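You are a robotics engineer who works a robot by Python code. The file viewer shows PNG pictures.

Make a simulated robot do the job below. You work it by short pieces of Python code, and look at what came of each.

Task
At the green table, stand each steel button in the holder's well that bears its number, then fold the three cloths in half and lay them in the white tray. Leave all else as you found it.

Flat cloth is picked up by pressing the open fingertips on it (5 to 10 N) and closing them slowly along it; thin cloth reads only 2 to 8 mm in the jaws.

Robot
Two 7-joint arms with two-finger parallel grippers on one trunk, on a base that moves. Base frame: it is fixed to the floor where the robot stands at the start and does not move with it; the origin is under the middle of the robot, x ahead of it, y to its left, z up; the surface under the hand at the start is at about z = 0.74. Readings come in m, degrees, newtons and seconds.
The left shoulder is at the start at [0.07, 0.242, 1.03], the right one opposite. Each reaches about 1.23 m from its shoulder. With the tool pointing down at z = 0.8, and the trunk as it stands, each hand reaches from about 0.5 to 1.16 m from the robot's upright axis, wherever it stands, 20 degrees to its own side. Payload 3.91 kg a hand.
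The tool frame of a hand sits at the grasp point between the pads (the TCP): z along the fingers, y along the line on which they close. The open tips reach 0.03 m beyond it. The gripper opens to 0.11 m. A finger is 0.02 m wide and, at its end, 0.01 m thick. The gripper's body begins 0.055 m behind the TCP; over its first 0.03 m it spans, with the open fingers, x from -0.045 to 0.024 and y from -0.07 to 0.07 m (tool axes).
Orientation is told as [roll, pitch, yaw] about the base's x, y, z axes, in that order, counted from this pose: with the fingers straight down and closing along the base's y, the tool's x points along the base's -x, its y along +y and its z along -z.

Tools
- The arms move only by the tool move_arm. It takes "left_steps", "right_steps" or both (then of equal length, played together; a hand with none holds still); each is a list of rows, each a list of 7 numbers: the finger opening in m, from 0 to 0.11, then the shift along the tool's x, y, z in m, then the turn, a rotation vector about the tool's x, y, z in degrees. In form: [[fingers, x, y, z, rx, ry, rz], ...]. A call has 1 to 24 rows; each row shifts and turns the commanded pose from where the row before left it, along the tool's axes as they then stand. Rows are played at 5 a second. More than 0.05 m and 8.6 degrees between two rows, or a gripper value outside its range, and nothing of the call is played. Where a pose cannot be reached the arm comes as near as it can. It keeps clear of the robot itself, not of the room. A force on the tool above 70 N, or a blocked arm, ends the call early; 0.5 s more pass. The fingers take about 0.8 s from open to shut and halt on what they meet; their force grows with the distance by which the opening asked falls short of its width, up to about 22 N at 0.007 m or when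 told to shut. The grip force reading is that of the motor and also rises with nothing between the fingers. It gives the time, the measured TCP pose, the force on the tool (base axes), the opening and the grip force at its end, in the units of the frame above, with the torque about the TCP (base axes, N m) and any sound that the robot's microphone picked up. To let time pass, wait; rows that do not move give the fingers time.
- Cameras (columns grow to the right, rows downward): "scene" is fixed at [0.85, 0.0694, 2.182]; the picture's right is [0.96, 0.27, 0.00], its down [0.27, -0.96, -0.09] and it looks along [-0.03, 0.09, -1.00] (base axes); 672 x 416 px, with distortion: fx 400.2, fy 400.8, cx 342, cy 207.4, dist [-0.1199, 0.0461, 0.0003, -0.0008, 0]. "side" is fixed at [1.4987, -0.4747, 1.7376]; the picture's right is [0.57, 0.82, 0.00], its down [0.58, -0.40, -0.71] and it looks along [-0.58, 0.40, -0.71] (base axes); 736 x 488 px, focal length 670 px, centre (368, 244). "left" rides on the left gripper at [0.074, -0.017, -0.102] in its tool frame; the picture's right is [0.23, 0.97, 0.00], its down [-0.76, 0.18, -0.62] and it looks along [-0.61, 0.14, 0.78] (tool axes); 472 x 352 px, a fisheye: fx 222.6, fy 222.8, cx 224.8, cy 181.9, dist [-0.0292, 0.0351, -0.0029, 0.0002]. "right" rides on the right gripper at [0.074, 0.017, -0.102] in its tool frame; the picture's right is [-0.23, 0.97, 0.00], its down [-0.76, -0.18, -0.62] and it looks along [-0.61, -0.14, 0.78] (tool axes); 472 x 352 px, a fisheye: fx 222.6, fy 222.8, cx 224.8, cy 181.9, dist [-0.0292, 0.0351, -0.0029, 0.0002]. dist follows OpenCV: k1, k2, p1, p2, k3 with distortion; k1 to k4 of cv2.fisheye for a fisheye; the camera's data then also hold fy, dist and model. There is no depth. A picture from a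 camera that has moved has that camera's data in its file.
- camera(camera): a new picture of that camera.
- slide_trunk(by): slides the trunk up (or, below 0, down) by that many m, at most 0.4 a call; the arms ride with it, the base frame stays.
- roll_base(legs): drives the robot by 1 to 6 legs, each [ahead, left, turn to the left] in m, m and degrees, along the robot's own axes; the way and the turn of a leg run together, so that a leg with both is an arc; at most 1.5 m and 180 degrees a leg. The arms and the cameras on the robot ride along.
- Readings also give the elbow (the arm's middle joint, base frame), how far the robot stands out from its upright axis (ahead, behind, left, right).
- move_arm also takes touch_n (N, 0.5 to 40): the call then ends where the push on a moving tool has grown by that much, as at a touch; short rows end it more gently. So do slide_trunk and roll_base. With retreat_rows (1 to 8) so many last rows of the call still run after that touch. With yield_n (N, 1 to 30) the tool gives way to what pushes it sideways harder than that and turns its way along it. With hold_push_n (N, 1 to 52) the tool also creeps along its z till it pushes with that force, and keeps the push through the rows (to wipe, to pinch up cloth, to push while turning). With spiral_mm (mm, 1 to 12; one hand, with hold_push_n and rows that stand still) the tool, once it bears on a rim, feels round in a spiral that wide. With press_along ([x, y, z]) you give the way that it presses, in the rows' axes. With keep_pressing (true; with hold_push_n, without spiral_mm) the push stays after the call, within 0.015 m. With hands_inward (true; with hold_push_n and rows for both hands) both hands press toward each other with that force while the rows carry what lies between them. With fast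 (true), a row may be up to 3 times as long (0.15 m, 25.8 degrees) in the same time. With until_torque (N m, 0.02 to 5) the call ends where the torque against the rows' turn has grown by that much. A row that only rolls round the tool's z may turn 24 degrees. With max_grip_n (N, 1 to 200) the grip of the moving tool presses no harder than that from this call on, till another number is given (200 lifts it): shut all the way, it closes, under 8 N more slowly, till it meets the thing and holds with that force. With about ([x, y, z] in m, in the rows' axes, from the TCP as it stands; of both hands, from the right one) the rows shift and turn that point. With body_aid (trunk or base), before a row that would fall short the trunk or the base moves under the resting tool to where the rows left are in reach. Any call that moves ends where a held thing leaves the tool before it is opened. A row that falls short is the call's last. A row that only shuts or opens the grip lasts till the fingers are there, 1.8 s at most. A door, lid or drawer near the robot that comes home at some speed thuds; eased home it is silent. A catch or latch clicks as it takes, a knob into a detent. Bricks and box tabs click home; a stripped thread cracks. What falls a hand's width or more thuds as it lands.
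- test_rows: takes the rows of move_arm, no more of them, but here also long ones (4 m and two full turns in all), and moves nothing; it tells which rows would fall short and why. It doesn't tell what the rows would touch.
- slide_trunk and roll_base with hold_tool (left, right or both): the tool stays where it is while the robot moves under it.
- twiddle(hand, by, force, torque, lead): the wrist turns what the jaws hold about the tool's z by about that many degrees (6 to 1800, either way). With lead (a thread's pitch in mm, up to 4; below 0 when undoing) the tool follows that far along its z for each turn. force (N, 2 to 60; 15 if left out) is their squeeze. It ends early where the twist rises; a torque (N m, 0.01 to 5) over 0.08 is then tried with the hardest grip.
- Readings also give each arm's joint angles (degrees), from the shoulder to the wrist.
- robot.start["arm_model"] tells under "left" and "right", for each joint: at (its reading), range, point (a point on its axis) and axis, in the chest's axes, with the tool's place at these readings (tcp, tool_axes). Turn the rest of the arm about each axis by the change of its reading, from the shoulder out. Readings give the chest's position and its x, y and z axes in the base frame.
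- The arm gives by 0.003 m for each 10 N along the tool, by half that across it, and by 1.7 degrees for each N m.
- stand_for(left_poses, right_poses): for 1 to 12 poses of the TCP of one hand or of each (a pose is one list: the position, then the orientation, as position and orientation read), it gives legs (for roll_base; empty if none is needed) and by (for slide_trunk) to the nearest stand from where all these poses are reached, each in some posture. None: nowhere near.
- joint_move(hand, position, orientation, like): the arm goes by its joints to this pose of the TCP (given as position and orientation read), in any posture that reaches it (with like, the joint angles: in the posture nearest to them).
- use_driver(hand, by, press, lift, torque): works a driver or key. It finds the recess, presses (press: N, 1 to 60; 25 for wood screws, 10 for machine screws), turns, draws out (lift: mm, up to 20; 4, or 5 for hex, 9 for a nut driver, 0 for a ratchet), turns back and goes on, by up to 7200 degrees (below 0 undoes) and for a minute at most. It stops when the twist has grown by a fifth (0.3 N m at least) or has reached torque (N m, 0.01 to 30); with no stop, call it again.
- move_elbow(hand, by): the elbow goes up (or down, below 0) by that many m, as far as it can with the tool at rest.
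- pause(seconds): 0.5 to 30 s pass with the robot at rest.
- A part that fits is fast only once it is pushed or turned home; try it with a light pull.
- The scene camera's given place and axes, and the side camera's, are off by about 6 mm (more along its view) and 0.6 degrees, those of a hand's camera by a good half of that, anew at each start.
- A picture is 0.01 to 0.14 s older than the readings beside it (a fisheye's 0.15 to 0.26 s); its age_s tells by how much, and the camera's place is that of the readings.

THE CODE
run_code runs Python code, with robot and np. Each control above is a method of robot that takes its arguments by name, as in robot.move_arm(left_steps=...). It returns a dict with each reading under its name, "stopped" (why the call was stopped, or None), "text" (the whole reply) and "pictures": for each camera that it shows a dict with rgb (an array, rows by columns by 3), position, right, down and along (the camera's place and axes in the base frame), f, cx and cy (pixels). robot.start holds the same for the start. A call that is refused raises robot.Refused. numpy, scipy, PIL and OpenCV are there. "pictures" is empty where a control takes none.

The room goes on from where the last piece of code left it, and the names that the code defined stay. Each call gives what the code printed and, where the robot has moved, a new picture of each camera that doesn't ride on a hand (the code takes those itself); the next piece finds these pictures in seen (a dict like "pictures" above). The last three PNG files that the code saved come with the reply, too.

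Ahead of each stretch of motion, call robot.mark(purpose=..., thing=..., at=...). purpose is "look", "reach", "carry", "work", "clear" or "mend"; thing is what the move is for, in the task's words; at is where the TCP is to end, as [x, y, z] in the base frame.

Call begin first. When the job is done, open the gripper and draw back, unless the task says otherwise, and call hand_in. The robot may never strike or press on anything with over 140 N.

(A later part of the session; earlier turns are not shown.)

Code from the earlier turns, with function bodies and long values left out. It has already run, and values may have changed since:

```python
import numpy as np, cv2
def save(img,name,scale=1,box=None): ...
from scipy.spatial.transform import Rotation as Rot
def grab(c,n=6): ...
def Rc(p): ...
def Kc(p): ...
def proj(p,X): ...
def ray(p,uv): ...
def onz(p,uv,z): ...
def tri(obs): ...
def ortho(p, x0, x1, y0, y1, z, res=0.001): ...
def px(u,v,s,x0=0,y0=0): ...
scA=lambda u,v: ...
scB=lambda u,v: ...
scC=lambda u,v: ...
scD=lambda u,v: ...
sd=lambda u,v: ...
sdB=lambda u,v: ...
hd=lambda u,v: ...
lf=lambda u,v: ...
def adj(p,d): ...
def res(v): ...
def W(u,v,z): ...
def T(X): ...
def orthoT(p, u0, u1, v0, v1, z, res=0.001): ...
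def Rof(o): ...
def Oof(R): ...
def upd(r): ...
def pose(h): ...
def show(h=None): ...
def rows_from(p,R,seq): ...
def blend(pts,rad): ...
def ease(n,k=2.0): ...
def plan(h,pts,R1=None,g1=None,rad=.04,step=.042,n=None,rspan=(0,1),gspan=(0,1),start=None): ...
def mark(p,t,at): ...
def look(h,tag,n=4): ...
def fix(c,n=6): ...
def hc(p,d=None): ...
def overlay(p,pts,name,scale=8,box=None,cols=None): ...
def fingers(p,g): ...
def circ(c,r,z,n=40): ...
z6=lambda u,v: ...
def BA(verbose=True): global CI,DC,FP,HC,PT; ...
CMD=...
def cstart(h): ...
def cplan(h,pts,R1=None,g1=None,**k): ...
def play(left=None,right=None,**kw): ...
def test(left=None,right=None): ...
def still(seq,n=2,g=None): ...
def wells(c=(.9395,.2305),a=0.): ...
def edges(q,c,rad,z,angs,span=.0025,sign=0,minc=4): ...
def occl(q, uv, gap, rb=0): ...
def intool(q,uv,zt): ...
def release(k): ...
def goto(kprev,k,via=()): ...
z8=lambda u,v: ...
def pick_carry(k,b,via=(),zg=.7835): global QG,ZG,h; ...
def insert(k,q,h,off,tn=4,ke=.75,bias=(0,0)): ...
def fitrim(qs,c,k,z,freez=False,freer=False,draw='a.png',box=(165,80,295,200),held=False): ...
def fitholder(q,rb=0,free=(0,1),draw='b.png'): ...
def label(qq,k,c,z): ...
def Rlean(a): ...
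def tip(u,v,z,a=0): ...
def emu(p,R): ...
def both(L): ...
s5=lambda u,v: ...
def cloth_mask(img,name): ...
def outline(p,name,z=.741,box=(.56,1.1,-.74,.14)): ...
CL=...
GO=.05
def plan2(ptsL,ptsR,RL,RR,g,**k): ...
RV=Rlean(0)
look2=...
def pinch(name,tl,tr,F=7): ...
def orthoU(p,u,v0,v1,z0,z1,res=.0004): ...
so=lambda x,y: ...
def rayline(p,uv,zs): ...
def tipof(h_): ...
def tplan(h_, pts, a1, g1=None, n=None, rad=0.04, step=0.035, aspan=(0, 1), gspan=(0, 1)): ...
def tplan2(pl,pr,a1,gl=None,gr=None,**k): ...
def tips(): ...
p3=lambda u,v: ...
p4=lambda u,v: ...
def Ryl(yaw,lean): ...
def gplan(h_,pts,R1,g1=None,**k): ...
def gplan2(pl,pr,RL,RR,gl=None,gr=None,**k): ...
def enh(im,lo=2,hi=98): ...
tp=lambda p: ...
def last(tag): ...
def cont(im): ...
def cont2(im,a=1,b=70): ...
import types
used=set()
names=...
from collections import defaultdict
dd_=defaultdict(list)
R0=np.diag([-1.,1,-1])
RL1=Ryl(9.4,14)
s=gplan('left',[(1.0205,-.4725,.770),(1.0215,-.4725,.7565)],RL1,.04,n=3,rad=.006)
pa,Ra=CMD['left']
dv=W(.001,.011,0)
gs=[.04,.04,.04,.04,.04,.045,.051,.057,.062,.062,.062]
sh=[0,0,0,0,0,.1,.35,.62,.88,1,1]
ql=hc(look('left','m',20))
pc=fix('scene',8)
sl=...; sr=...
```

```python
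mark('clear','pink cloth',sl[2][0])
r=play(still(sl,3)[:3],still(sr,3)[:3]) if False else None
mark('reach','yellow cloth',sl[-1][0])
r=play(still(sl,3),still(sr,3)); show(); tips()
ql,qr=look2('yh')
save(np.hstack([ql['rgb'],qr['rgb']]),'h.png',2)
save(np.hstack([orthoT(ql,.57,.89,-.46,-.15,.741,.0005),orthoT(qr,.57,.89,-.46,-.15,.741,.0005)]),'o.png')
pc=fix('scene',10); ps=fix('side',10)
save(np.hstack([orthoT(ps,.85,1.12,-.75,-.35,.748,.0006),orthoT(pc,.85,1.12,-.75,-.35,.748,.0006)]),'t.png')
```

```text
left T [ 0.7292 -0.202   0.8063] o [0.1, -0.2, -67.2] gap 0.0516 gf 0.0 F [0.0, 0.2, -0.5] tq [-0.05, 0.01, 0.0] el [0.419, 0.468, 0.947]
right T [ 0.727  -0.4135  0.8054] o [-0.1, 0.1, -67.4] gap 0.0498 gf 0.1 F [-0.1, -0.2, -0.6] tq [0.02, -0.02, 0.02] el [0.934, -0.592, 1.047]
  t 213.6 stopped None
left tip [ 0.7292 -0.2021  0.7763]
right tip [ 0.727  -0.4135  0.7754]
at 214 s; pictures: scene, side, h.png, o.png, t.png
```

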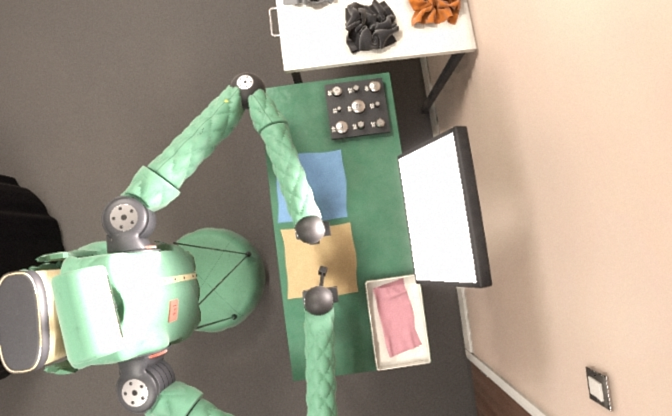

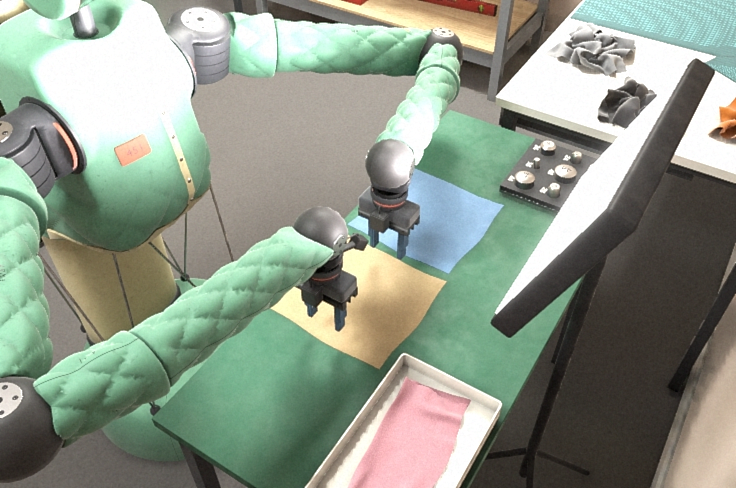

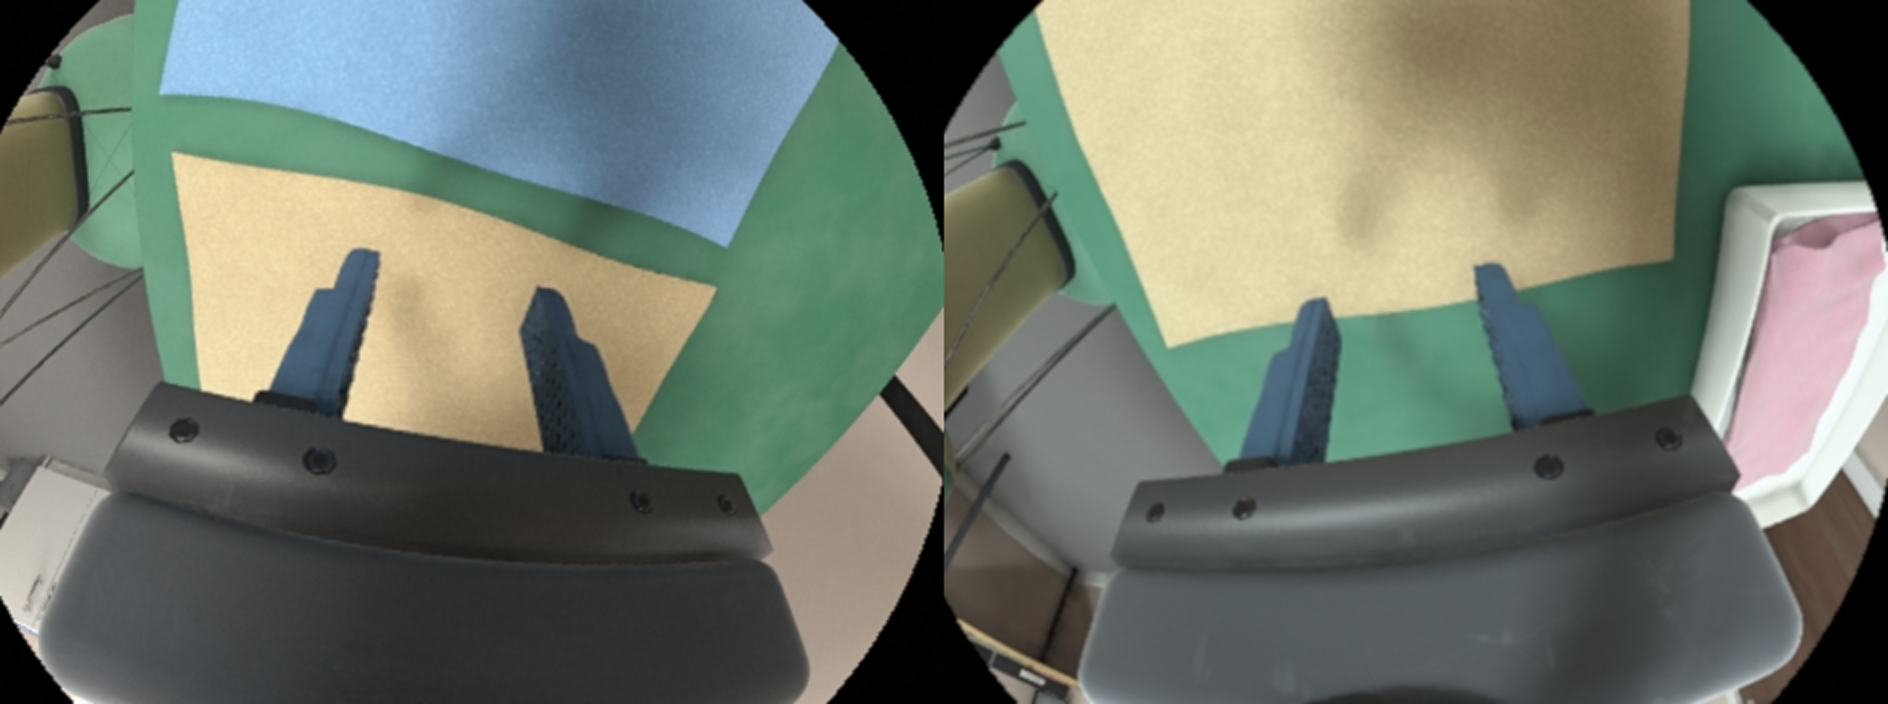

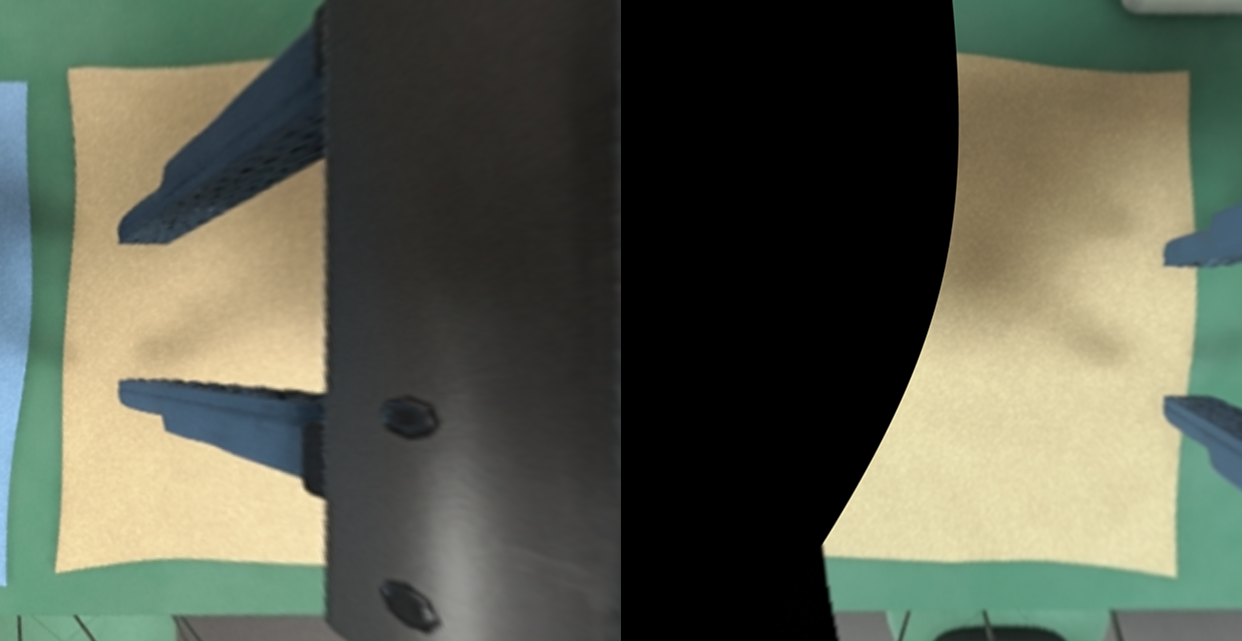

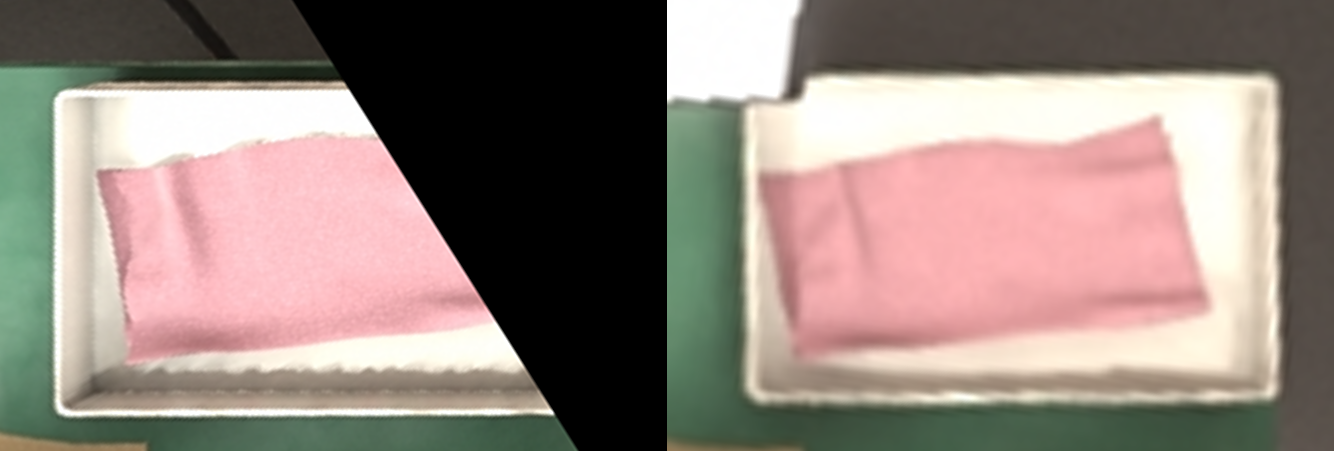

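```python
def pinch2(name,tl,tr,F=7):
    mark('reach',name+' cloth',W(*tl,.771))
    sq={}
    for h_,t in(('left',tl),('right',tr)):
        e=CMD[h_][0]-pose(h_)[0]
        sq[h_]=cplan(h_,[W(*t,.7745)+e*.75],RV,GO,n=3)
    play(sq['left'],sq['right']); show()
    mark('work',name+' cloth',W(*tl,.771))
    gs=[GO]*4+[.043,.036,.029,.022,.014,0.,0.]
    r=play([CMD['left']+(g,) for g in gs],[CMD['right']+(g,) for g in gs],hold_push_n=F); show()
    return r
r=pinch2('yellow',(.7297,-.2035),(.7266,-.4125))
ql,qr=look2('yp')
save(np.hstack([ql['rgb'],qr['rgb']]),'h.png',2)
save(np.hstack([orthoT(ql,.57,.89,-.46,-.15,.741,.0005),orthoT(qr,.57,.89,-.46,-.15,.741,.0005)]),'o.png')
pc=fix('scene',10); ps=fix('side',10)
save(np.hstack([orthoT(ps,.57,.89,-.46,-.15,.741,.0005),orthoT(pc,.57,.89,-.46,-.15,.741,.0005)]),'t.png')
```

```text
left T [ 0.729  -0.2039  0.7745] o [0.1, -0.2, -67.2] gap 0.0516 gf 0.1 F [0.3, 0.0, -0.3] tq [0.0, 0.04, 0.01] el [0.417, 0.467, 0.935]
right T [ 0.7257 -0.4123  0.7733] o [-0.1, 0.0, -67.3] gap 0.0498 gf 0.1 F [0.0, -0.1, -0.2] tq [0.0, -0.01, 0.01] el [0.935, -0.59, 1.029]
  t 214.8 stopped None
left T [ 0.73   -0.204   0.7714] o [0.4, -0.2, -67.3] gap 0.0047 gf 3.0 F [2.6, -1.2, 7.3] tq [0.02, -0.11, -0.01] el [0.417, 0.466, 0.933]
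right T [ 0.7267 -0.4125  0.7718] o [0.1, -0.2, -67.4] gap 0.0041 gf 4.0 F [1.9, 2.2, 7.0] tq [0.05, -0.13, 0.04] el [0.935, -0.588, 1.028]
  t 223.0 stopped None
at 223 s; pictures: scene, side, h.png, o.png, t.png
```

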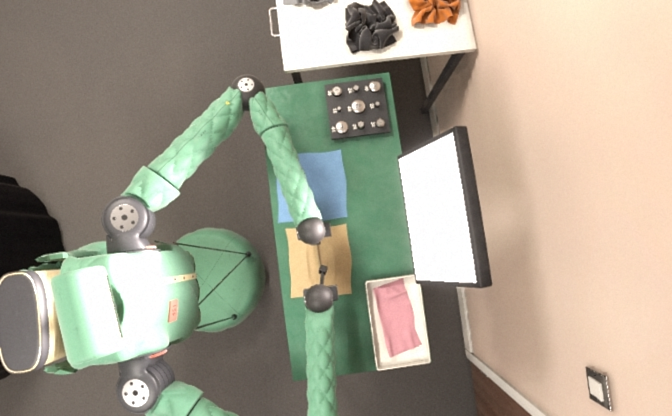

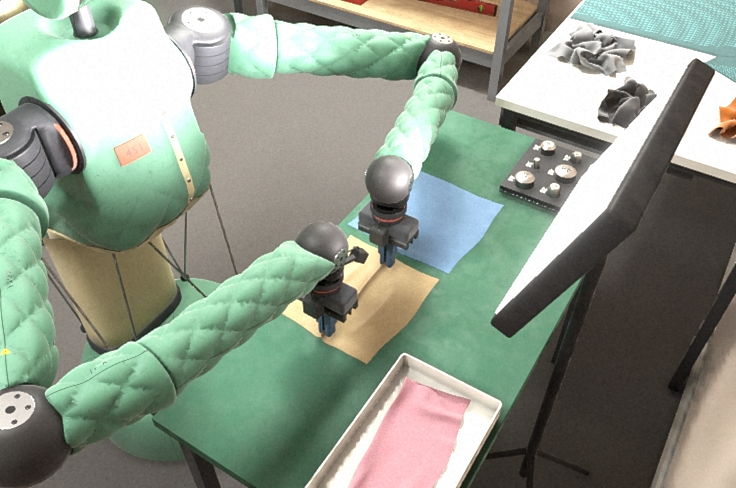

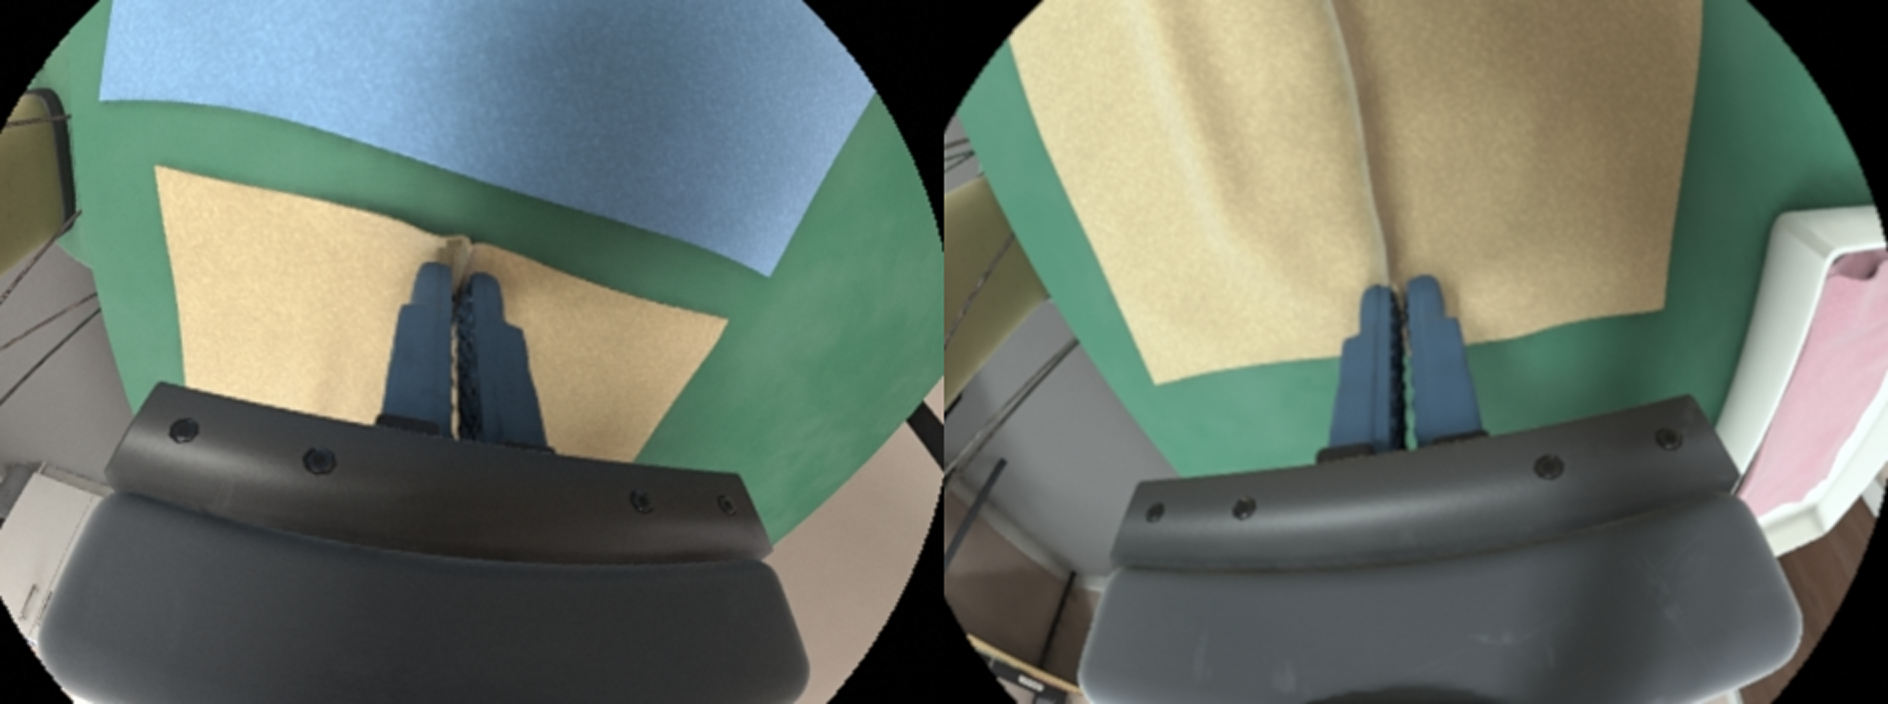

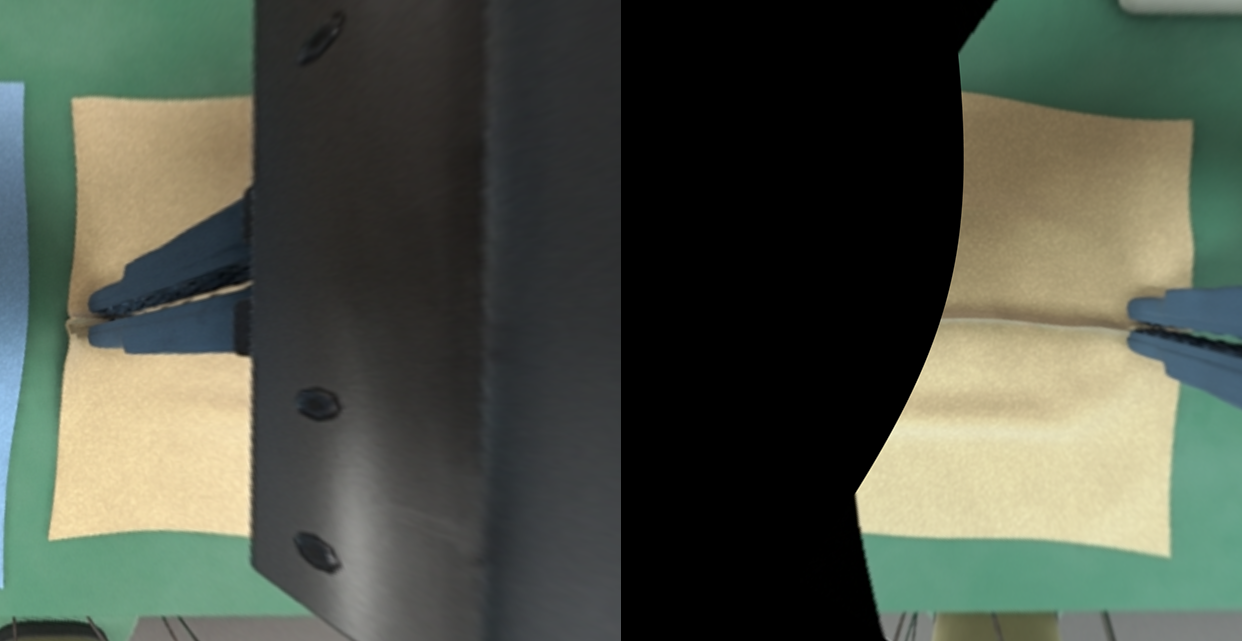

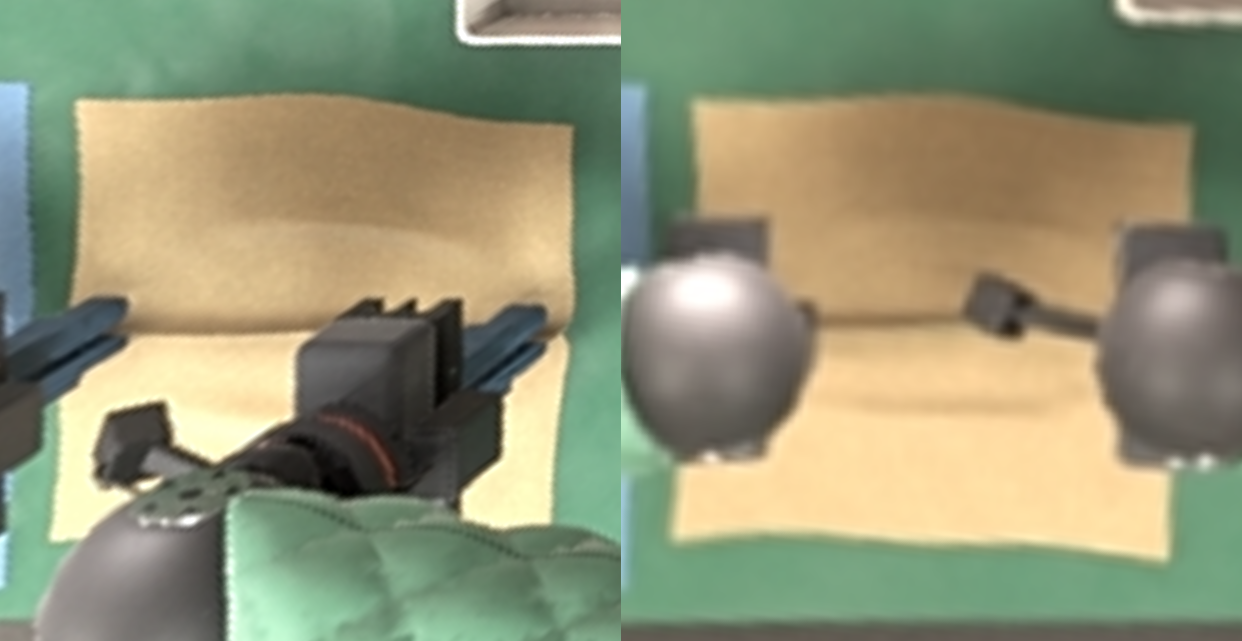

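```python
mark('work','yellow cloth',W(.73,-.204,.94))
sl,sr=tplan2([(.73,-.2045,.912)],[(.7275,-.412,.912)],0,0.,0.,n=10)
r=play(still(sl,3),still(sr,3)); show(); tips()
ps=fix('side',10)
save(orthoU(ps,.729,-.48,-.14,.72,.95),'t.png')
ql,qr=look2('yl')
save(np.hstack([ql['rgb'],qr['rgb']]),'h.png',2)
```

```text
left T [ 0.7305 -0.2035  0.9392] o [-0.3, -0.3, -67.3] gap 0.0023 gf 22.2 F [0.6, 0.2, -0.5] tq [-0.09, 0.05, 0.01] el [0.434, 0.469, 1.032]
right T [ 0.7272 -0.4124  0.9395] o [-0.2, -0.3, -67.4] gap 0.0025 gf 21.8 F [-0.4, 0.4, -0.5] tq [0.01, -0.04, 0.02] el [0.928, -0.593, 1.114]
  t 225.7 stopped None
left tip [ 0.7304 -0.2036  0.9092]
right tip [ 0.727  -0.4126  0.9095]
at 227 s; pictures: scene, side, t.png, h.png
```

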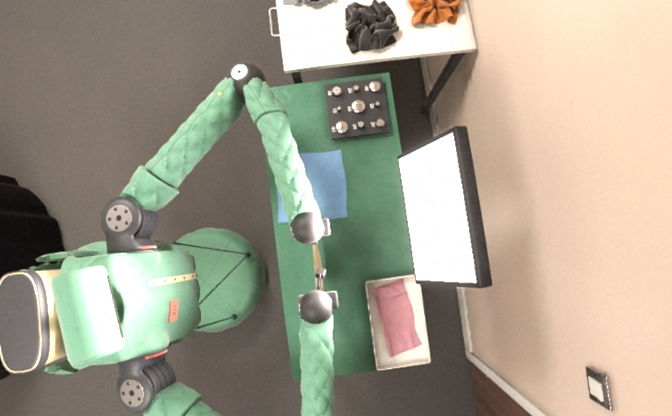

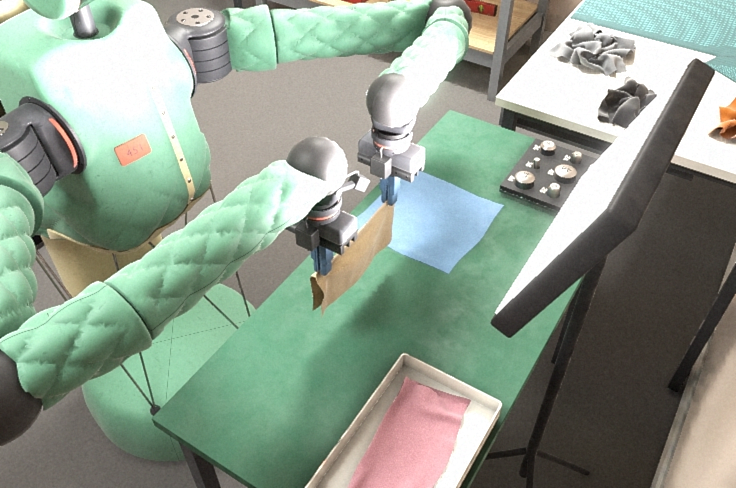

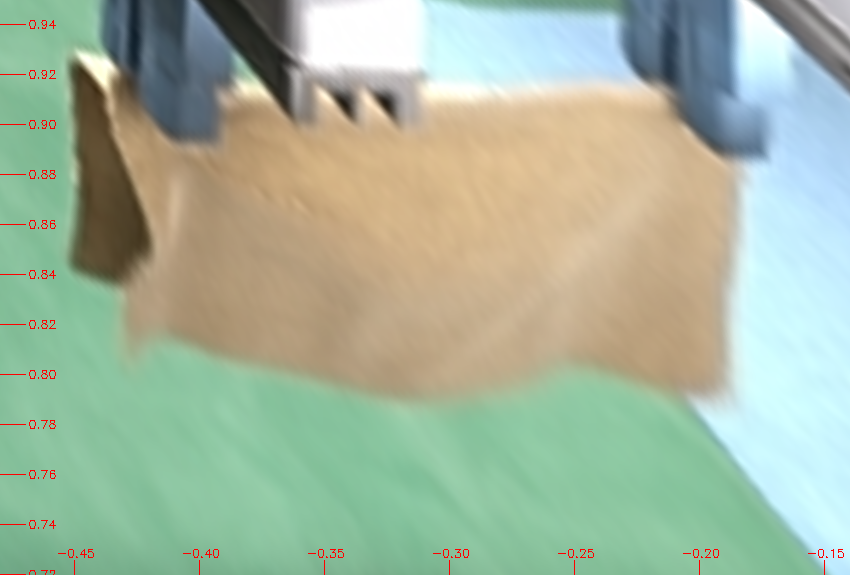

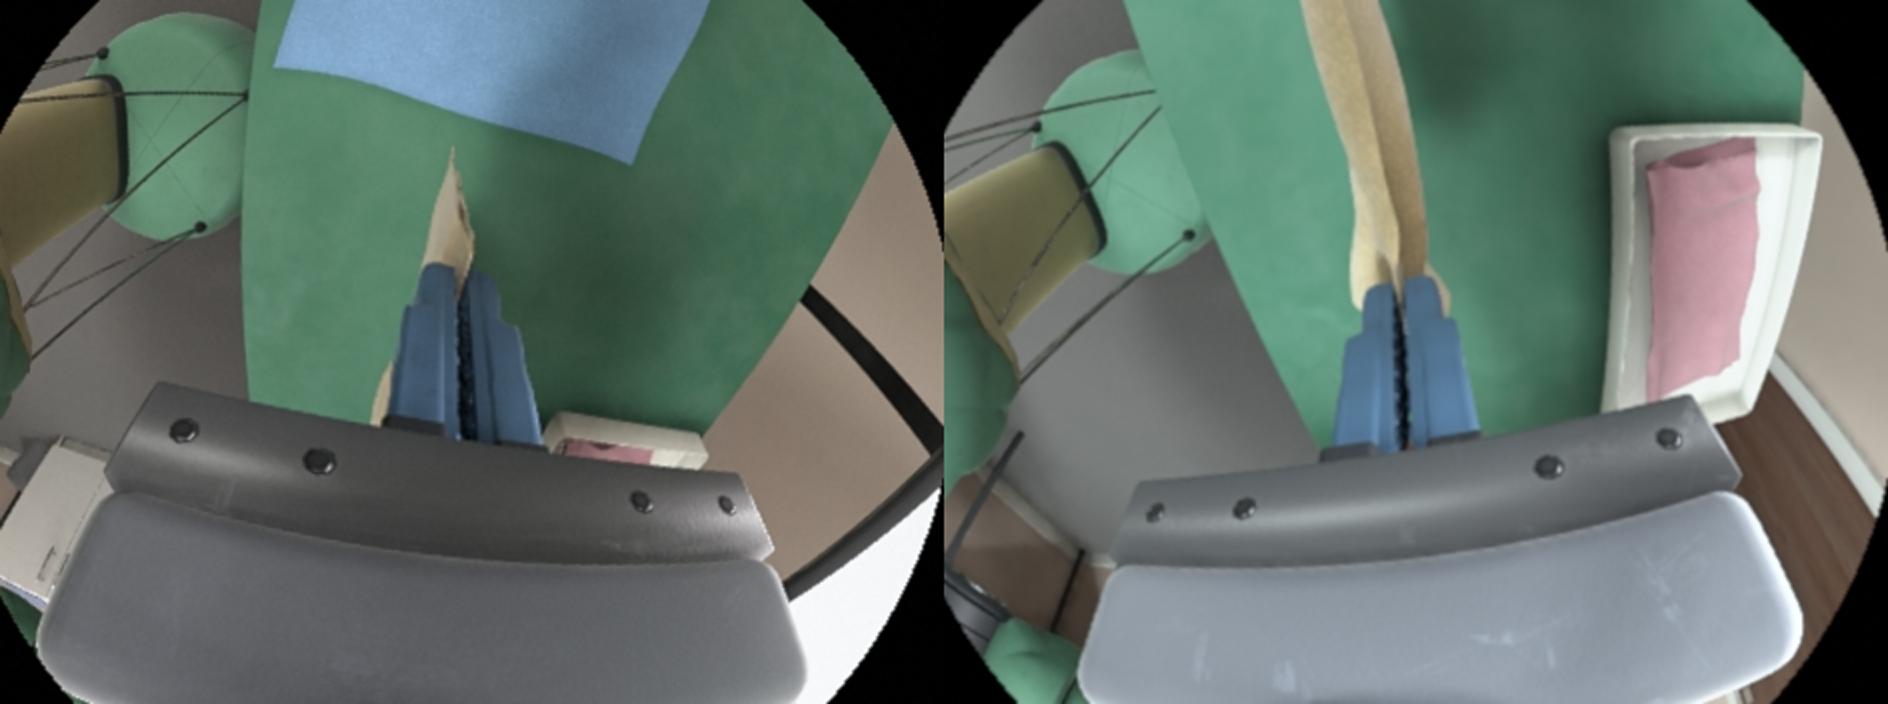

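```python
VL2,VR2=-.452,-.6605
mark('carry','yellow cloth',tip(1.04,VL2,.892,27))
sl,sr=tplan2([(.80,-.40,.915),(.90,VL2,.915),(1.0,VL2,.905),(1.04,VL2,.892)],
             [(.80,-.6085,.915),(.90,VR2,.915),(1.0,VR2,.905),(1.04,VR2,.892)],27,0.,0.,rad=.05,rspan=(.3,.9),n=18)
for a_,b_ in zip(sl,sr): print(T(a_[0]+.03*a_[1][:,2]).round(3),T(b_[0]+.03*b_[1][:,2]).round(3),round(np.degrees(np.arccos(-a_[1][2,2])),1))
t_=test(sl,sr); print(t_)
```

```text
Traceback (most recent call last):
  File "code94", line 2, in <module>
    mark('carry','yellow cloth',tip(1.04,VL2,.892,27))
    ~~~~^^^^^^^^^^^^^^^^^^^^^^^^^^^^^^^^^^^^^^^^^^^^^^
  File "code6", line 59, in mark
    def mark(p,t,at): robot.mark(purpose=p,thing=t,at=[round(float(x),4) for x in at])
                                                             ~~~~~^^^
TypeError: only length-1 arrays can be converted to Python scalars
at 227 s; pictures: none, as the robot has not moved
```

```python
sl,sr=tplan2([(.80,-.40,.915),(.90,VL2,.915),(1.0,VL2,.905),(1.04,VL2,.892)],
             [(.80,-.6085,.915),(.90,VR2,.915),(1.0,VR2,.905),(1.04,VR2,.892)],27,0.,0.,rad=.05,rspan=(.3,.9),n=18)
for a_,b_ in zip(sl,sr): print(T(a_[0]+.03*a_[1][:,2]).round(3),T(b_[0]+.03*b_[1][:,2]).round(3),round(np.degrees(np.arccos(-a_[1][2,2])),1))
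t_=test(sl,sr); print(t_)
```

```text
Traceback (most recent call last):
  File "code95", line 1, in <module>
    sl,sr=tplan2([(.80,-.40,.915),(.90,VL2,.915),(1.0,VL2,.905),(1.04,VL2,.892)],
          ~~~~~~^^^^^^^^^^^^^^^^^^^^^^^^^^^^^^^^^^^^^^^^^^^^^^^^^^^^^^^^^^^^^^^^^
  File "code53", line 11, in tplan2
    return tplan('left',pl,a1,gl,n=n,**k),tplan('right',pr,a1,gr,n=n,**k)
           ~~~~~^^^^^^^^^^^^^^^^^^^^^^^^^
TypeError: tplan() got an unexpected keyword argument 'rspan'. Did you mean 'aspan'?
at 227 s; pictures: none, as the robot has not moved
```

```python
sl,sr=gplan2([(.80,-.40,.915),(.90,VL2,.915),(1.0,VL2,.905),(1.04,VL2,.892)],
             [(.80,-.6085,.915),(.90,VR2,.915),(1.0,VR2,.905),(1.04,VR2,.892)],Rlean(27),Rlean(27),0.,0.,rad=.05,rspan=(.3,.9),n=18)
for a_,b_ in zip(sl,sr): print(T(a_[0]+.03*a_[1][:,2]).round(3),T(b_[0]+.03*b_[1][:,2]).round(3),round(np.degrees(np.arccos(-a_[1][2,2])),1))
t_=test(sl,sr); print(t_)
```

```text
[ 0.733 -0.212  0.912] [ 0.73  -0.42   0.912] 0.0
[ 0.74  -0.234  0.912] [ 0.738 -0.441  0.912] 0.0
[ 0.75  -0.26   0.913] [ 0.748 -0.468  0.913] 0.0
[ 0.759 -0.287  0.913] [ 0.758 -0.494  0.913] 0.0
[ 0.769 -0.313  0.914] [ 0.768 -0.521  0.914] 0.0
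[ 0.778 -0.34   0.914] [ 0.777 -0.547  0.914] 0.7
[ 0.789 -0.366  0.914] [ 0.788 -0.574  0.914] 3.4
[ 0.803 -0.39   0.915] [ 0.803 -0.598  0.915] 6.2
[ 0.823 -0.41   0.915] [ 0.823 -0.617  0.915] 9.0
[ 0.847 -0.424  0.915] [ 0.846 -0.633  0.915] 11.8
[ 0.872 -0.437  0.915] [ 0.872 -0.645  0.915] 14.6
[ 0.899 -0.446  0.914] [ 0.899 -0.654  0.914] 17.3
[ 0.927 -0.451  0.912] [ 0.926 -0.659  0.912] 20.1
[ 0.955 -0.452  0.91 ] [ 0.954 -0.66   0.91 ] 22.9
[ 0.983 -0.452  0.906] [ 0.982 -0.66   0.906] 25.7
[ 1.01  -0.452  0.901] [ 1.01  -0.66   0.901] 27.0
[ 1.032 -0.452  0.895] [ 1.032 -0.66   0.895] 27.0
[ 1.04  -0.452  0.892] [ 1.04  -0.66   0.892] 27.0
every row is in reach
at 227 s; pictures: scene, side
```

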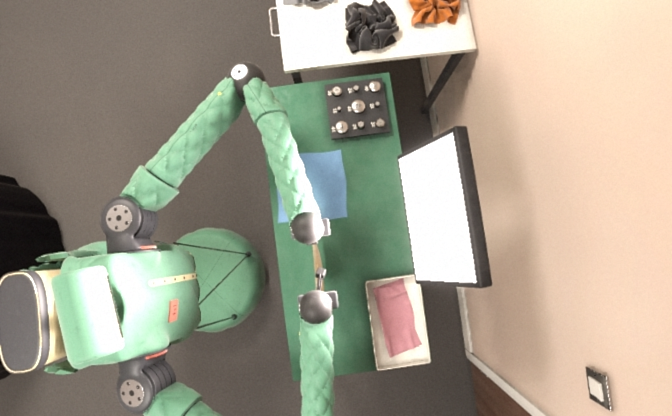

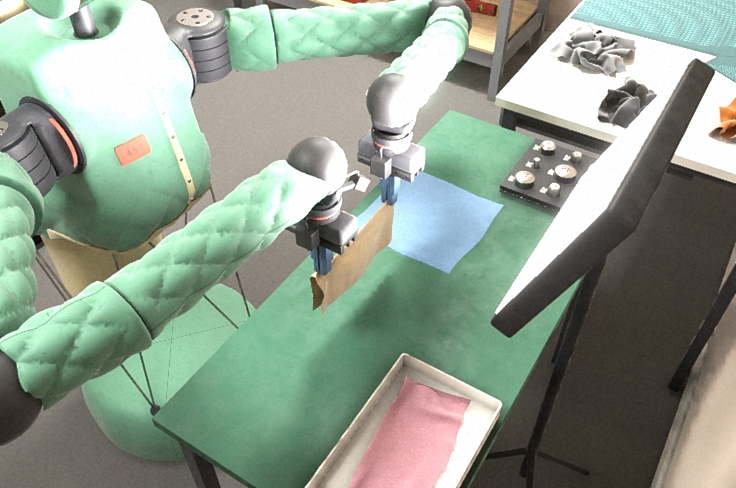

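```python
mark('carry','yellow cloth',sl[-1][0])
r=play(still(sl,3),still(sr,3)); show(); tips()
ps=fix('side',10); save(ps['rgb'][280:488,300:560],'s.png',4)
ql,qr=look2('yc')
save(np.hstack([ql['rgb'],qr['rgb']]),'h.png',2)
```

```text
left T [ 1.0265 -0.4507  0.9141] o [26.7, -0.2, -67.1] gap 0.0023 gf 21.8 F [-0.6, 0.1, -1.1] tq [-0.05, -0.14, -0.07] el [0.662, 0.281, 1.051]
right T [ 1.0261 -0.6598  0.9157] o [26.8, -0.2, -67.1] gap 0.0025 gf 21.9 F [-0.3, 0.1, -0.4] tq [0.03, -0.02, 0.04] el [0.896, -0.702, 1.069]
  t 231.7 stopped None
left tip [ 1.04   -0.4507  0.8873]
right tip [ 1.0397 -0.6598  0.8889]
at 232 s; pictures: scene, side, s.png, h.png
```

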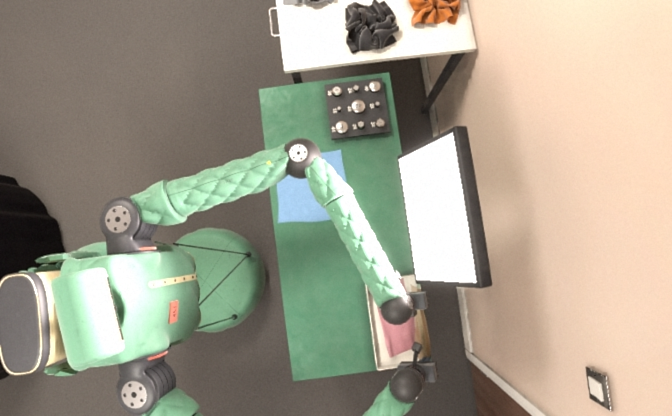

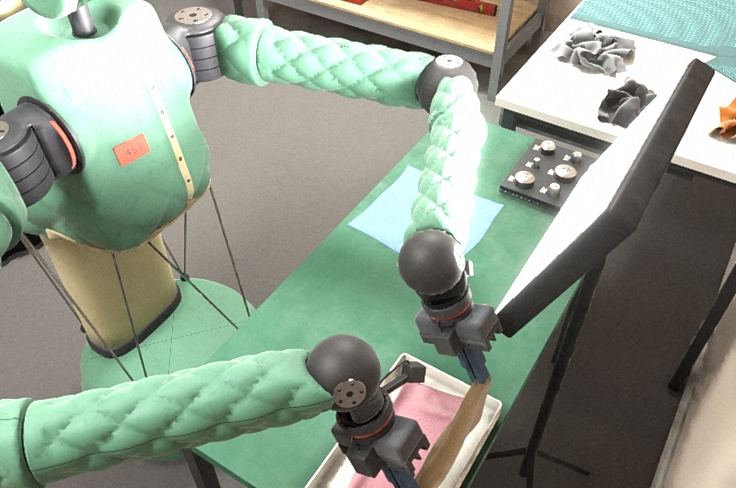

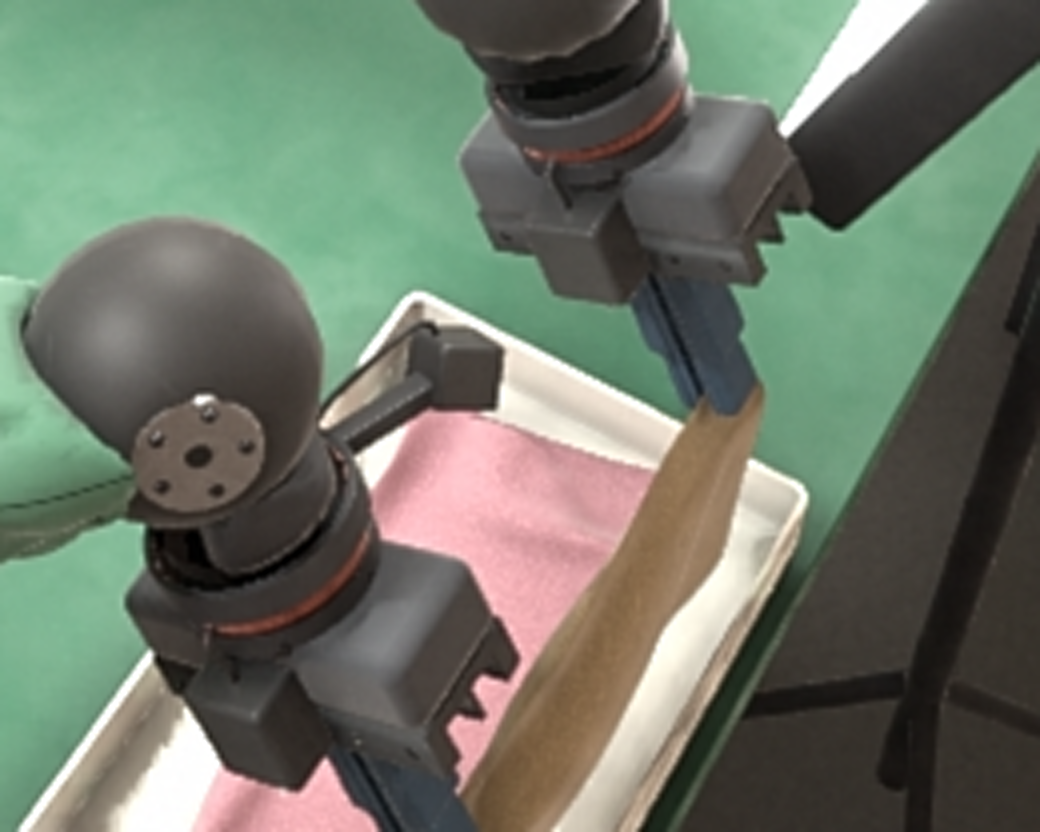

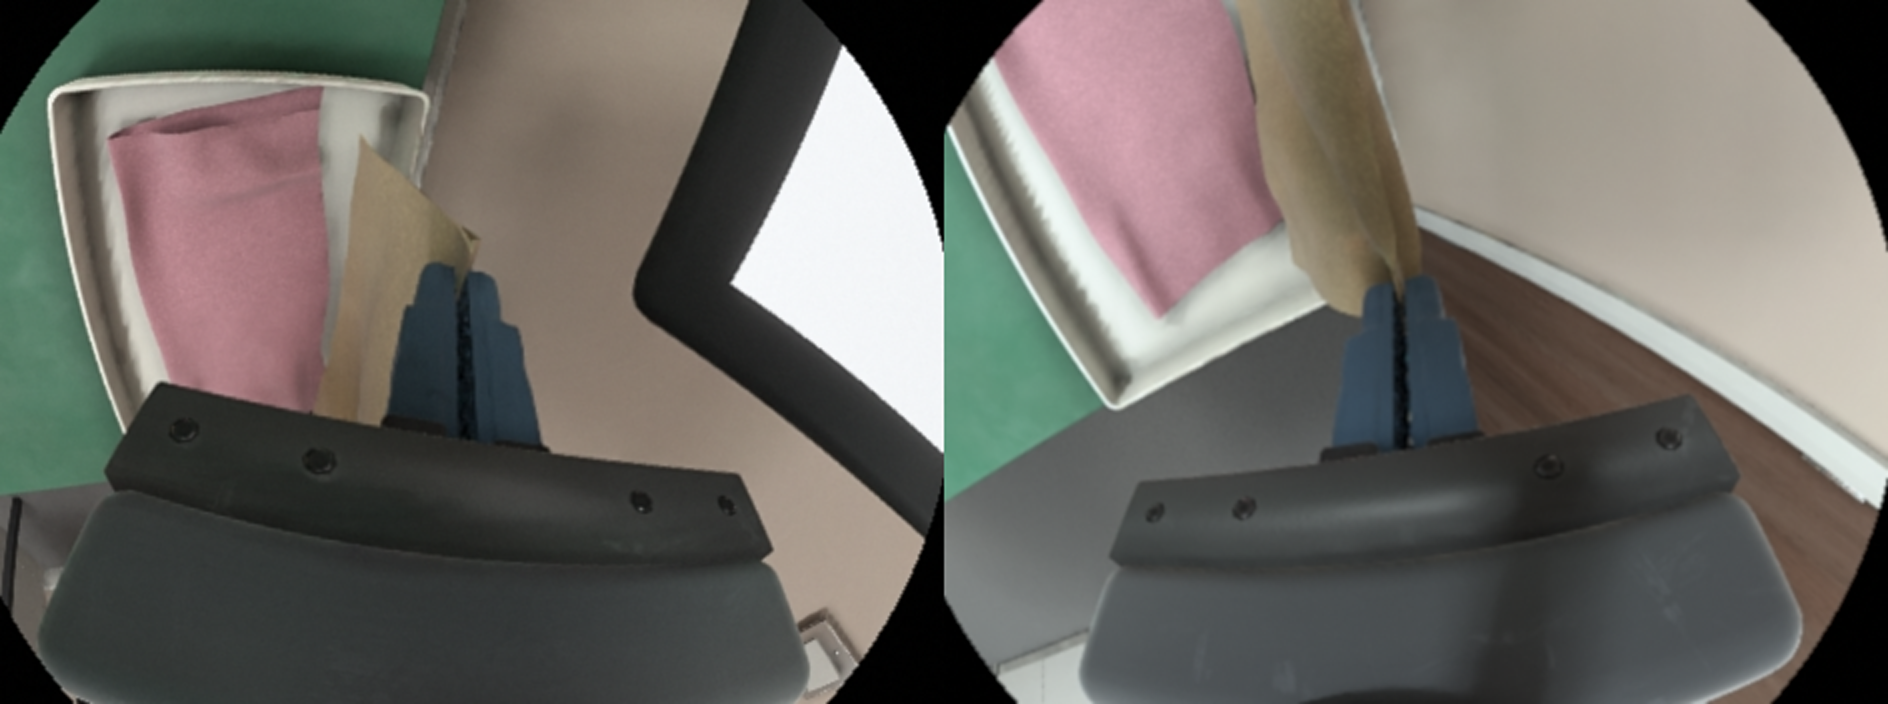

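```python
def laypath(v,dz,uend=.926): return [(1.044,v,.874+dz),(1.026,v,.855+dz),(.992,v,.825+dz),(.948,v,.778+dz),(uend,v,.7615+dz)]
sl,sr=gplan2(laypath(VL2,.004),laypath(VR2,.003),Rlean(10),Rlean(10),0.,0.,rad=.015,rspan=(.3,1),n=15)
mark('carry','yellow cloth',sl[-1][0])
r=play(still(sl,3),still(sr,3)); show(); tips()
ql,qr=look2('yd')
save(np.hstack([ql['rgb'],qr['rgb']]),'h.png',2)
pc=fix('scene',10); ps=fix('side',10)
save(np.hstack([orthoT(ps,.85,1.12,-.75,-.35,.752,.0006),orthoT(pc,.85,1.12,-.75,-.35,.752,.0006)]),'t.png')
save(np.vstack([orthoT(ql,.87,1.08,-.72,-.38,.752,.0004),orthoT(qr,.87,1.08,-.72,-.38,.752,.0004)]),'o.png')
```

```text
left T [ 0.9208 -0.4517  0.7915] o [9.6, 0.1, -67.2] gap 0.0023 gf 22.3 F [0.0, 0.2, -0.8] tq [-0.05, -0.06, -0.02] el [0.649, 0.295, 0.98]
right T [ 0.9205 -0.6602  0.7906] o [9.9, 0.0, -67.2] gap 0.0025 gf 22.2 F [-0.1, 0.1, -0.2] tq [0.03, -0.05, 0.03] el [0.881, -0.735, 1.027]
  t 235.9 stopped None
left tip [ 0.9258 -0.4516  0.7619]
right tip [ 0.9256 -0.6602  0.761 ]
at 236 s; pictures: scene, side, h.png, t.png, o.png
```

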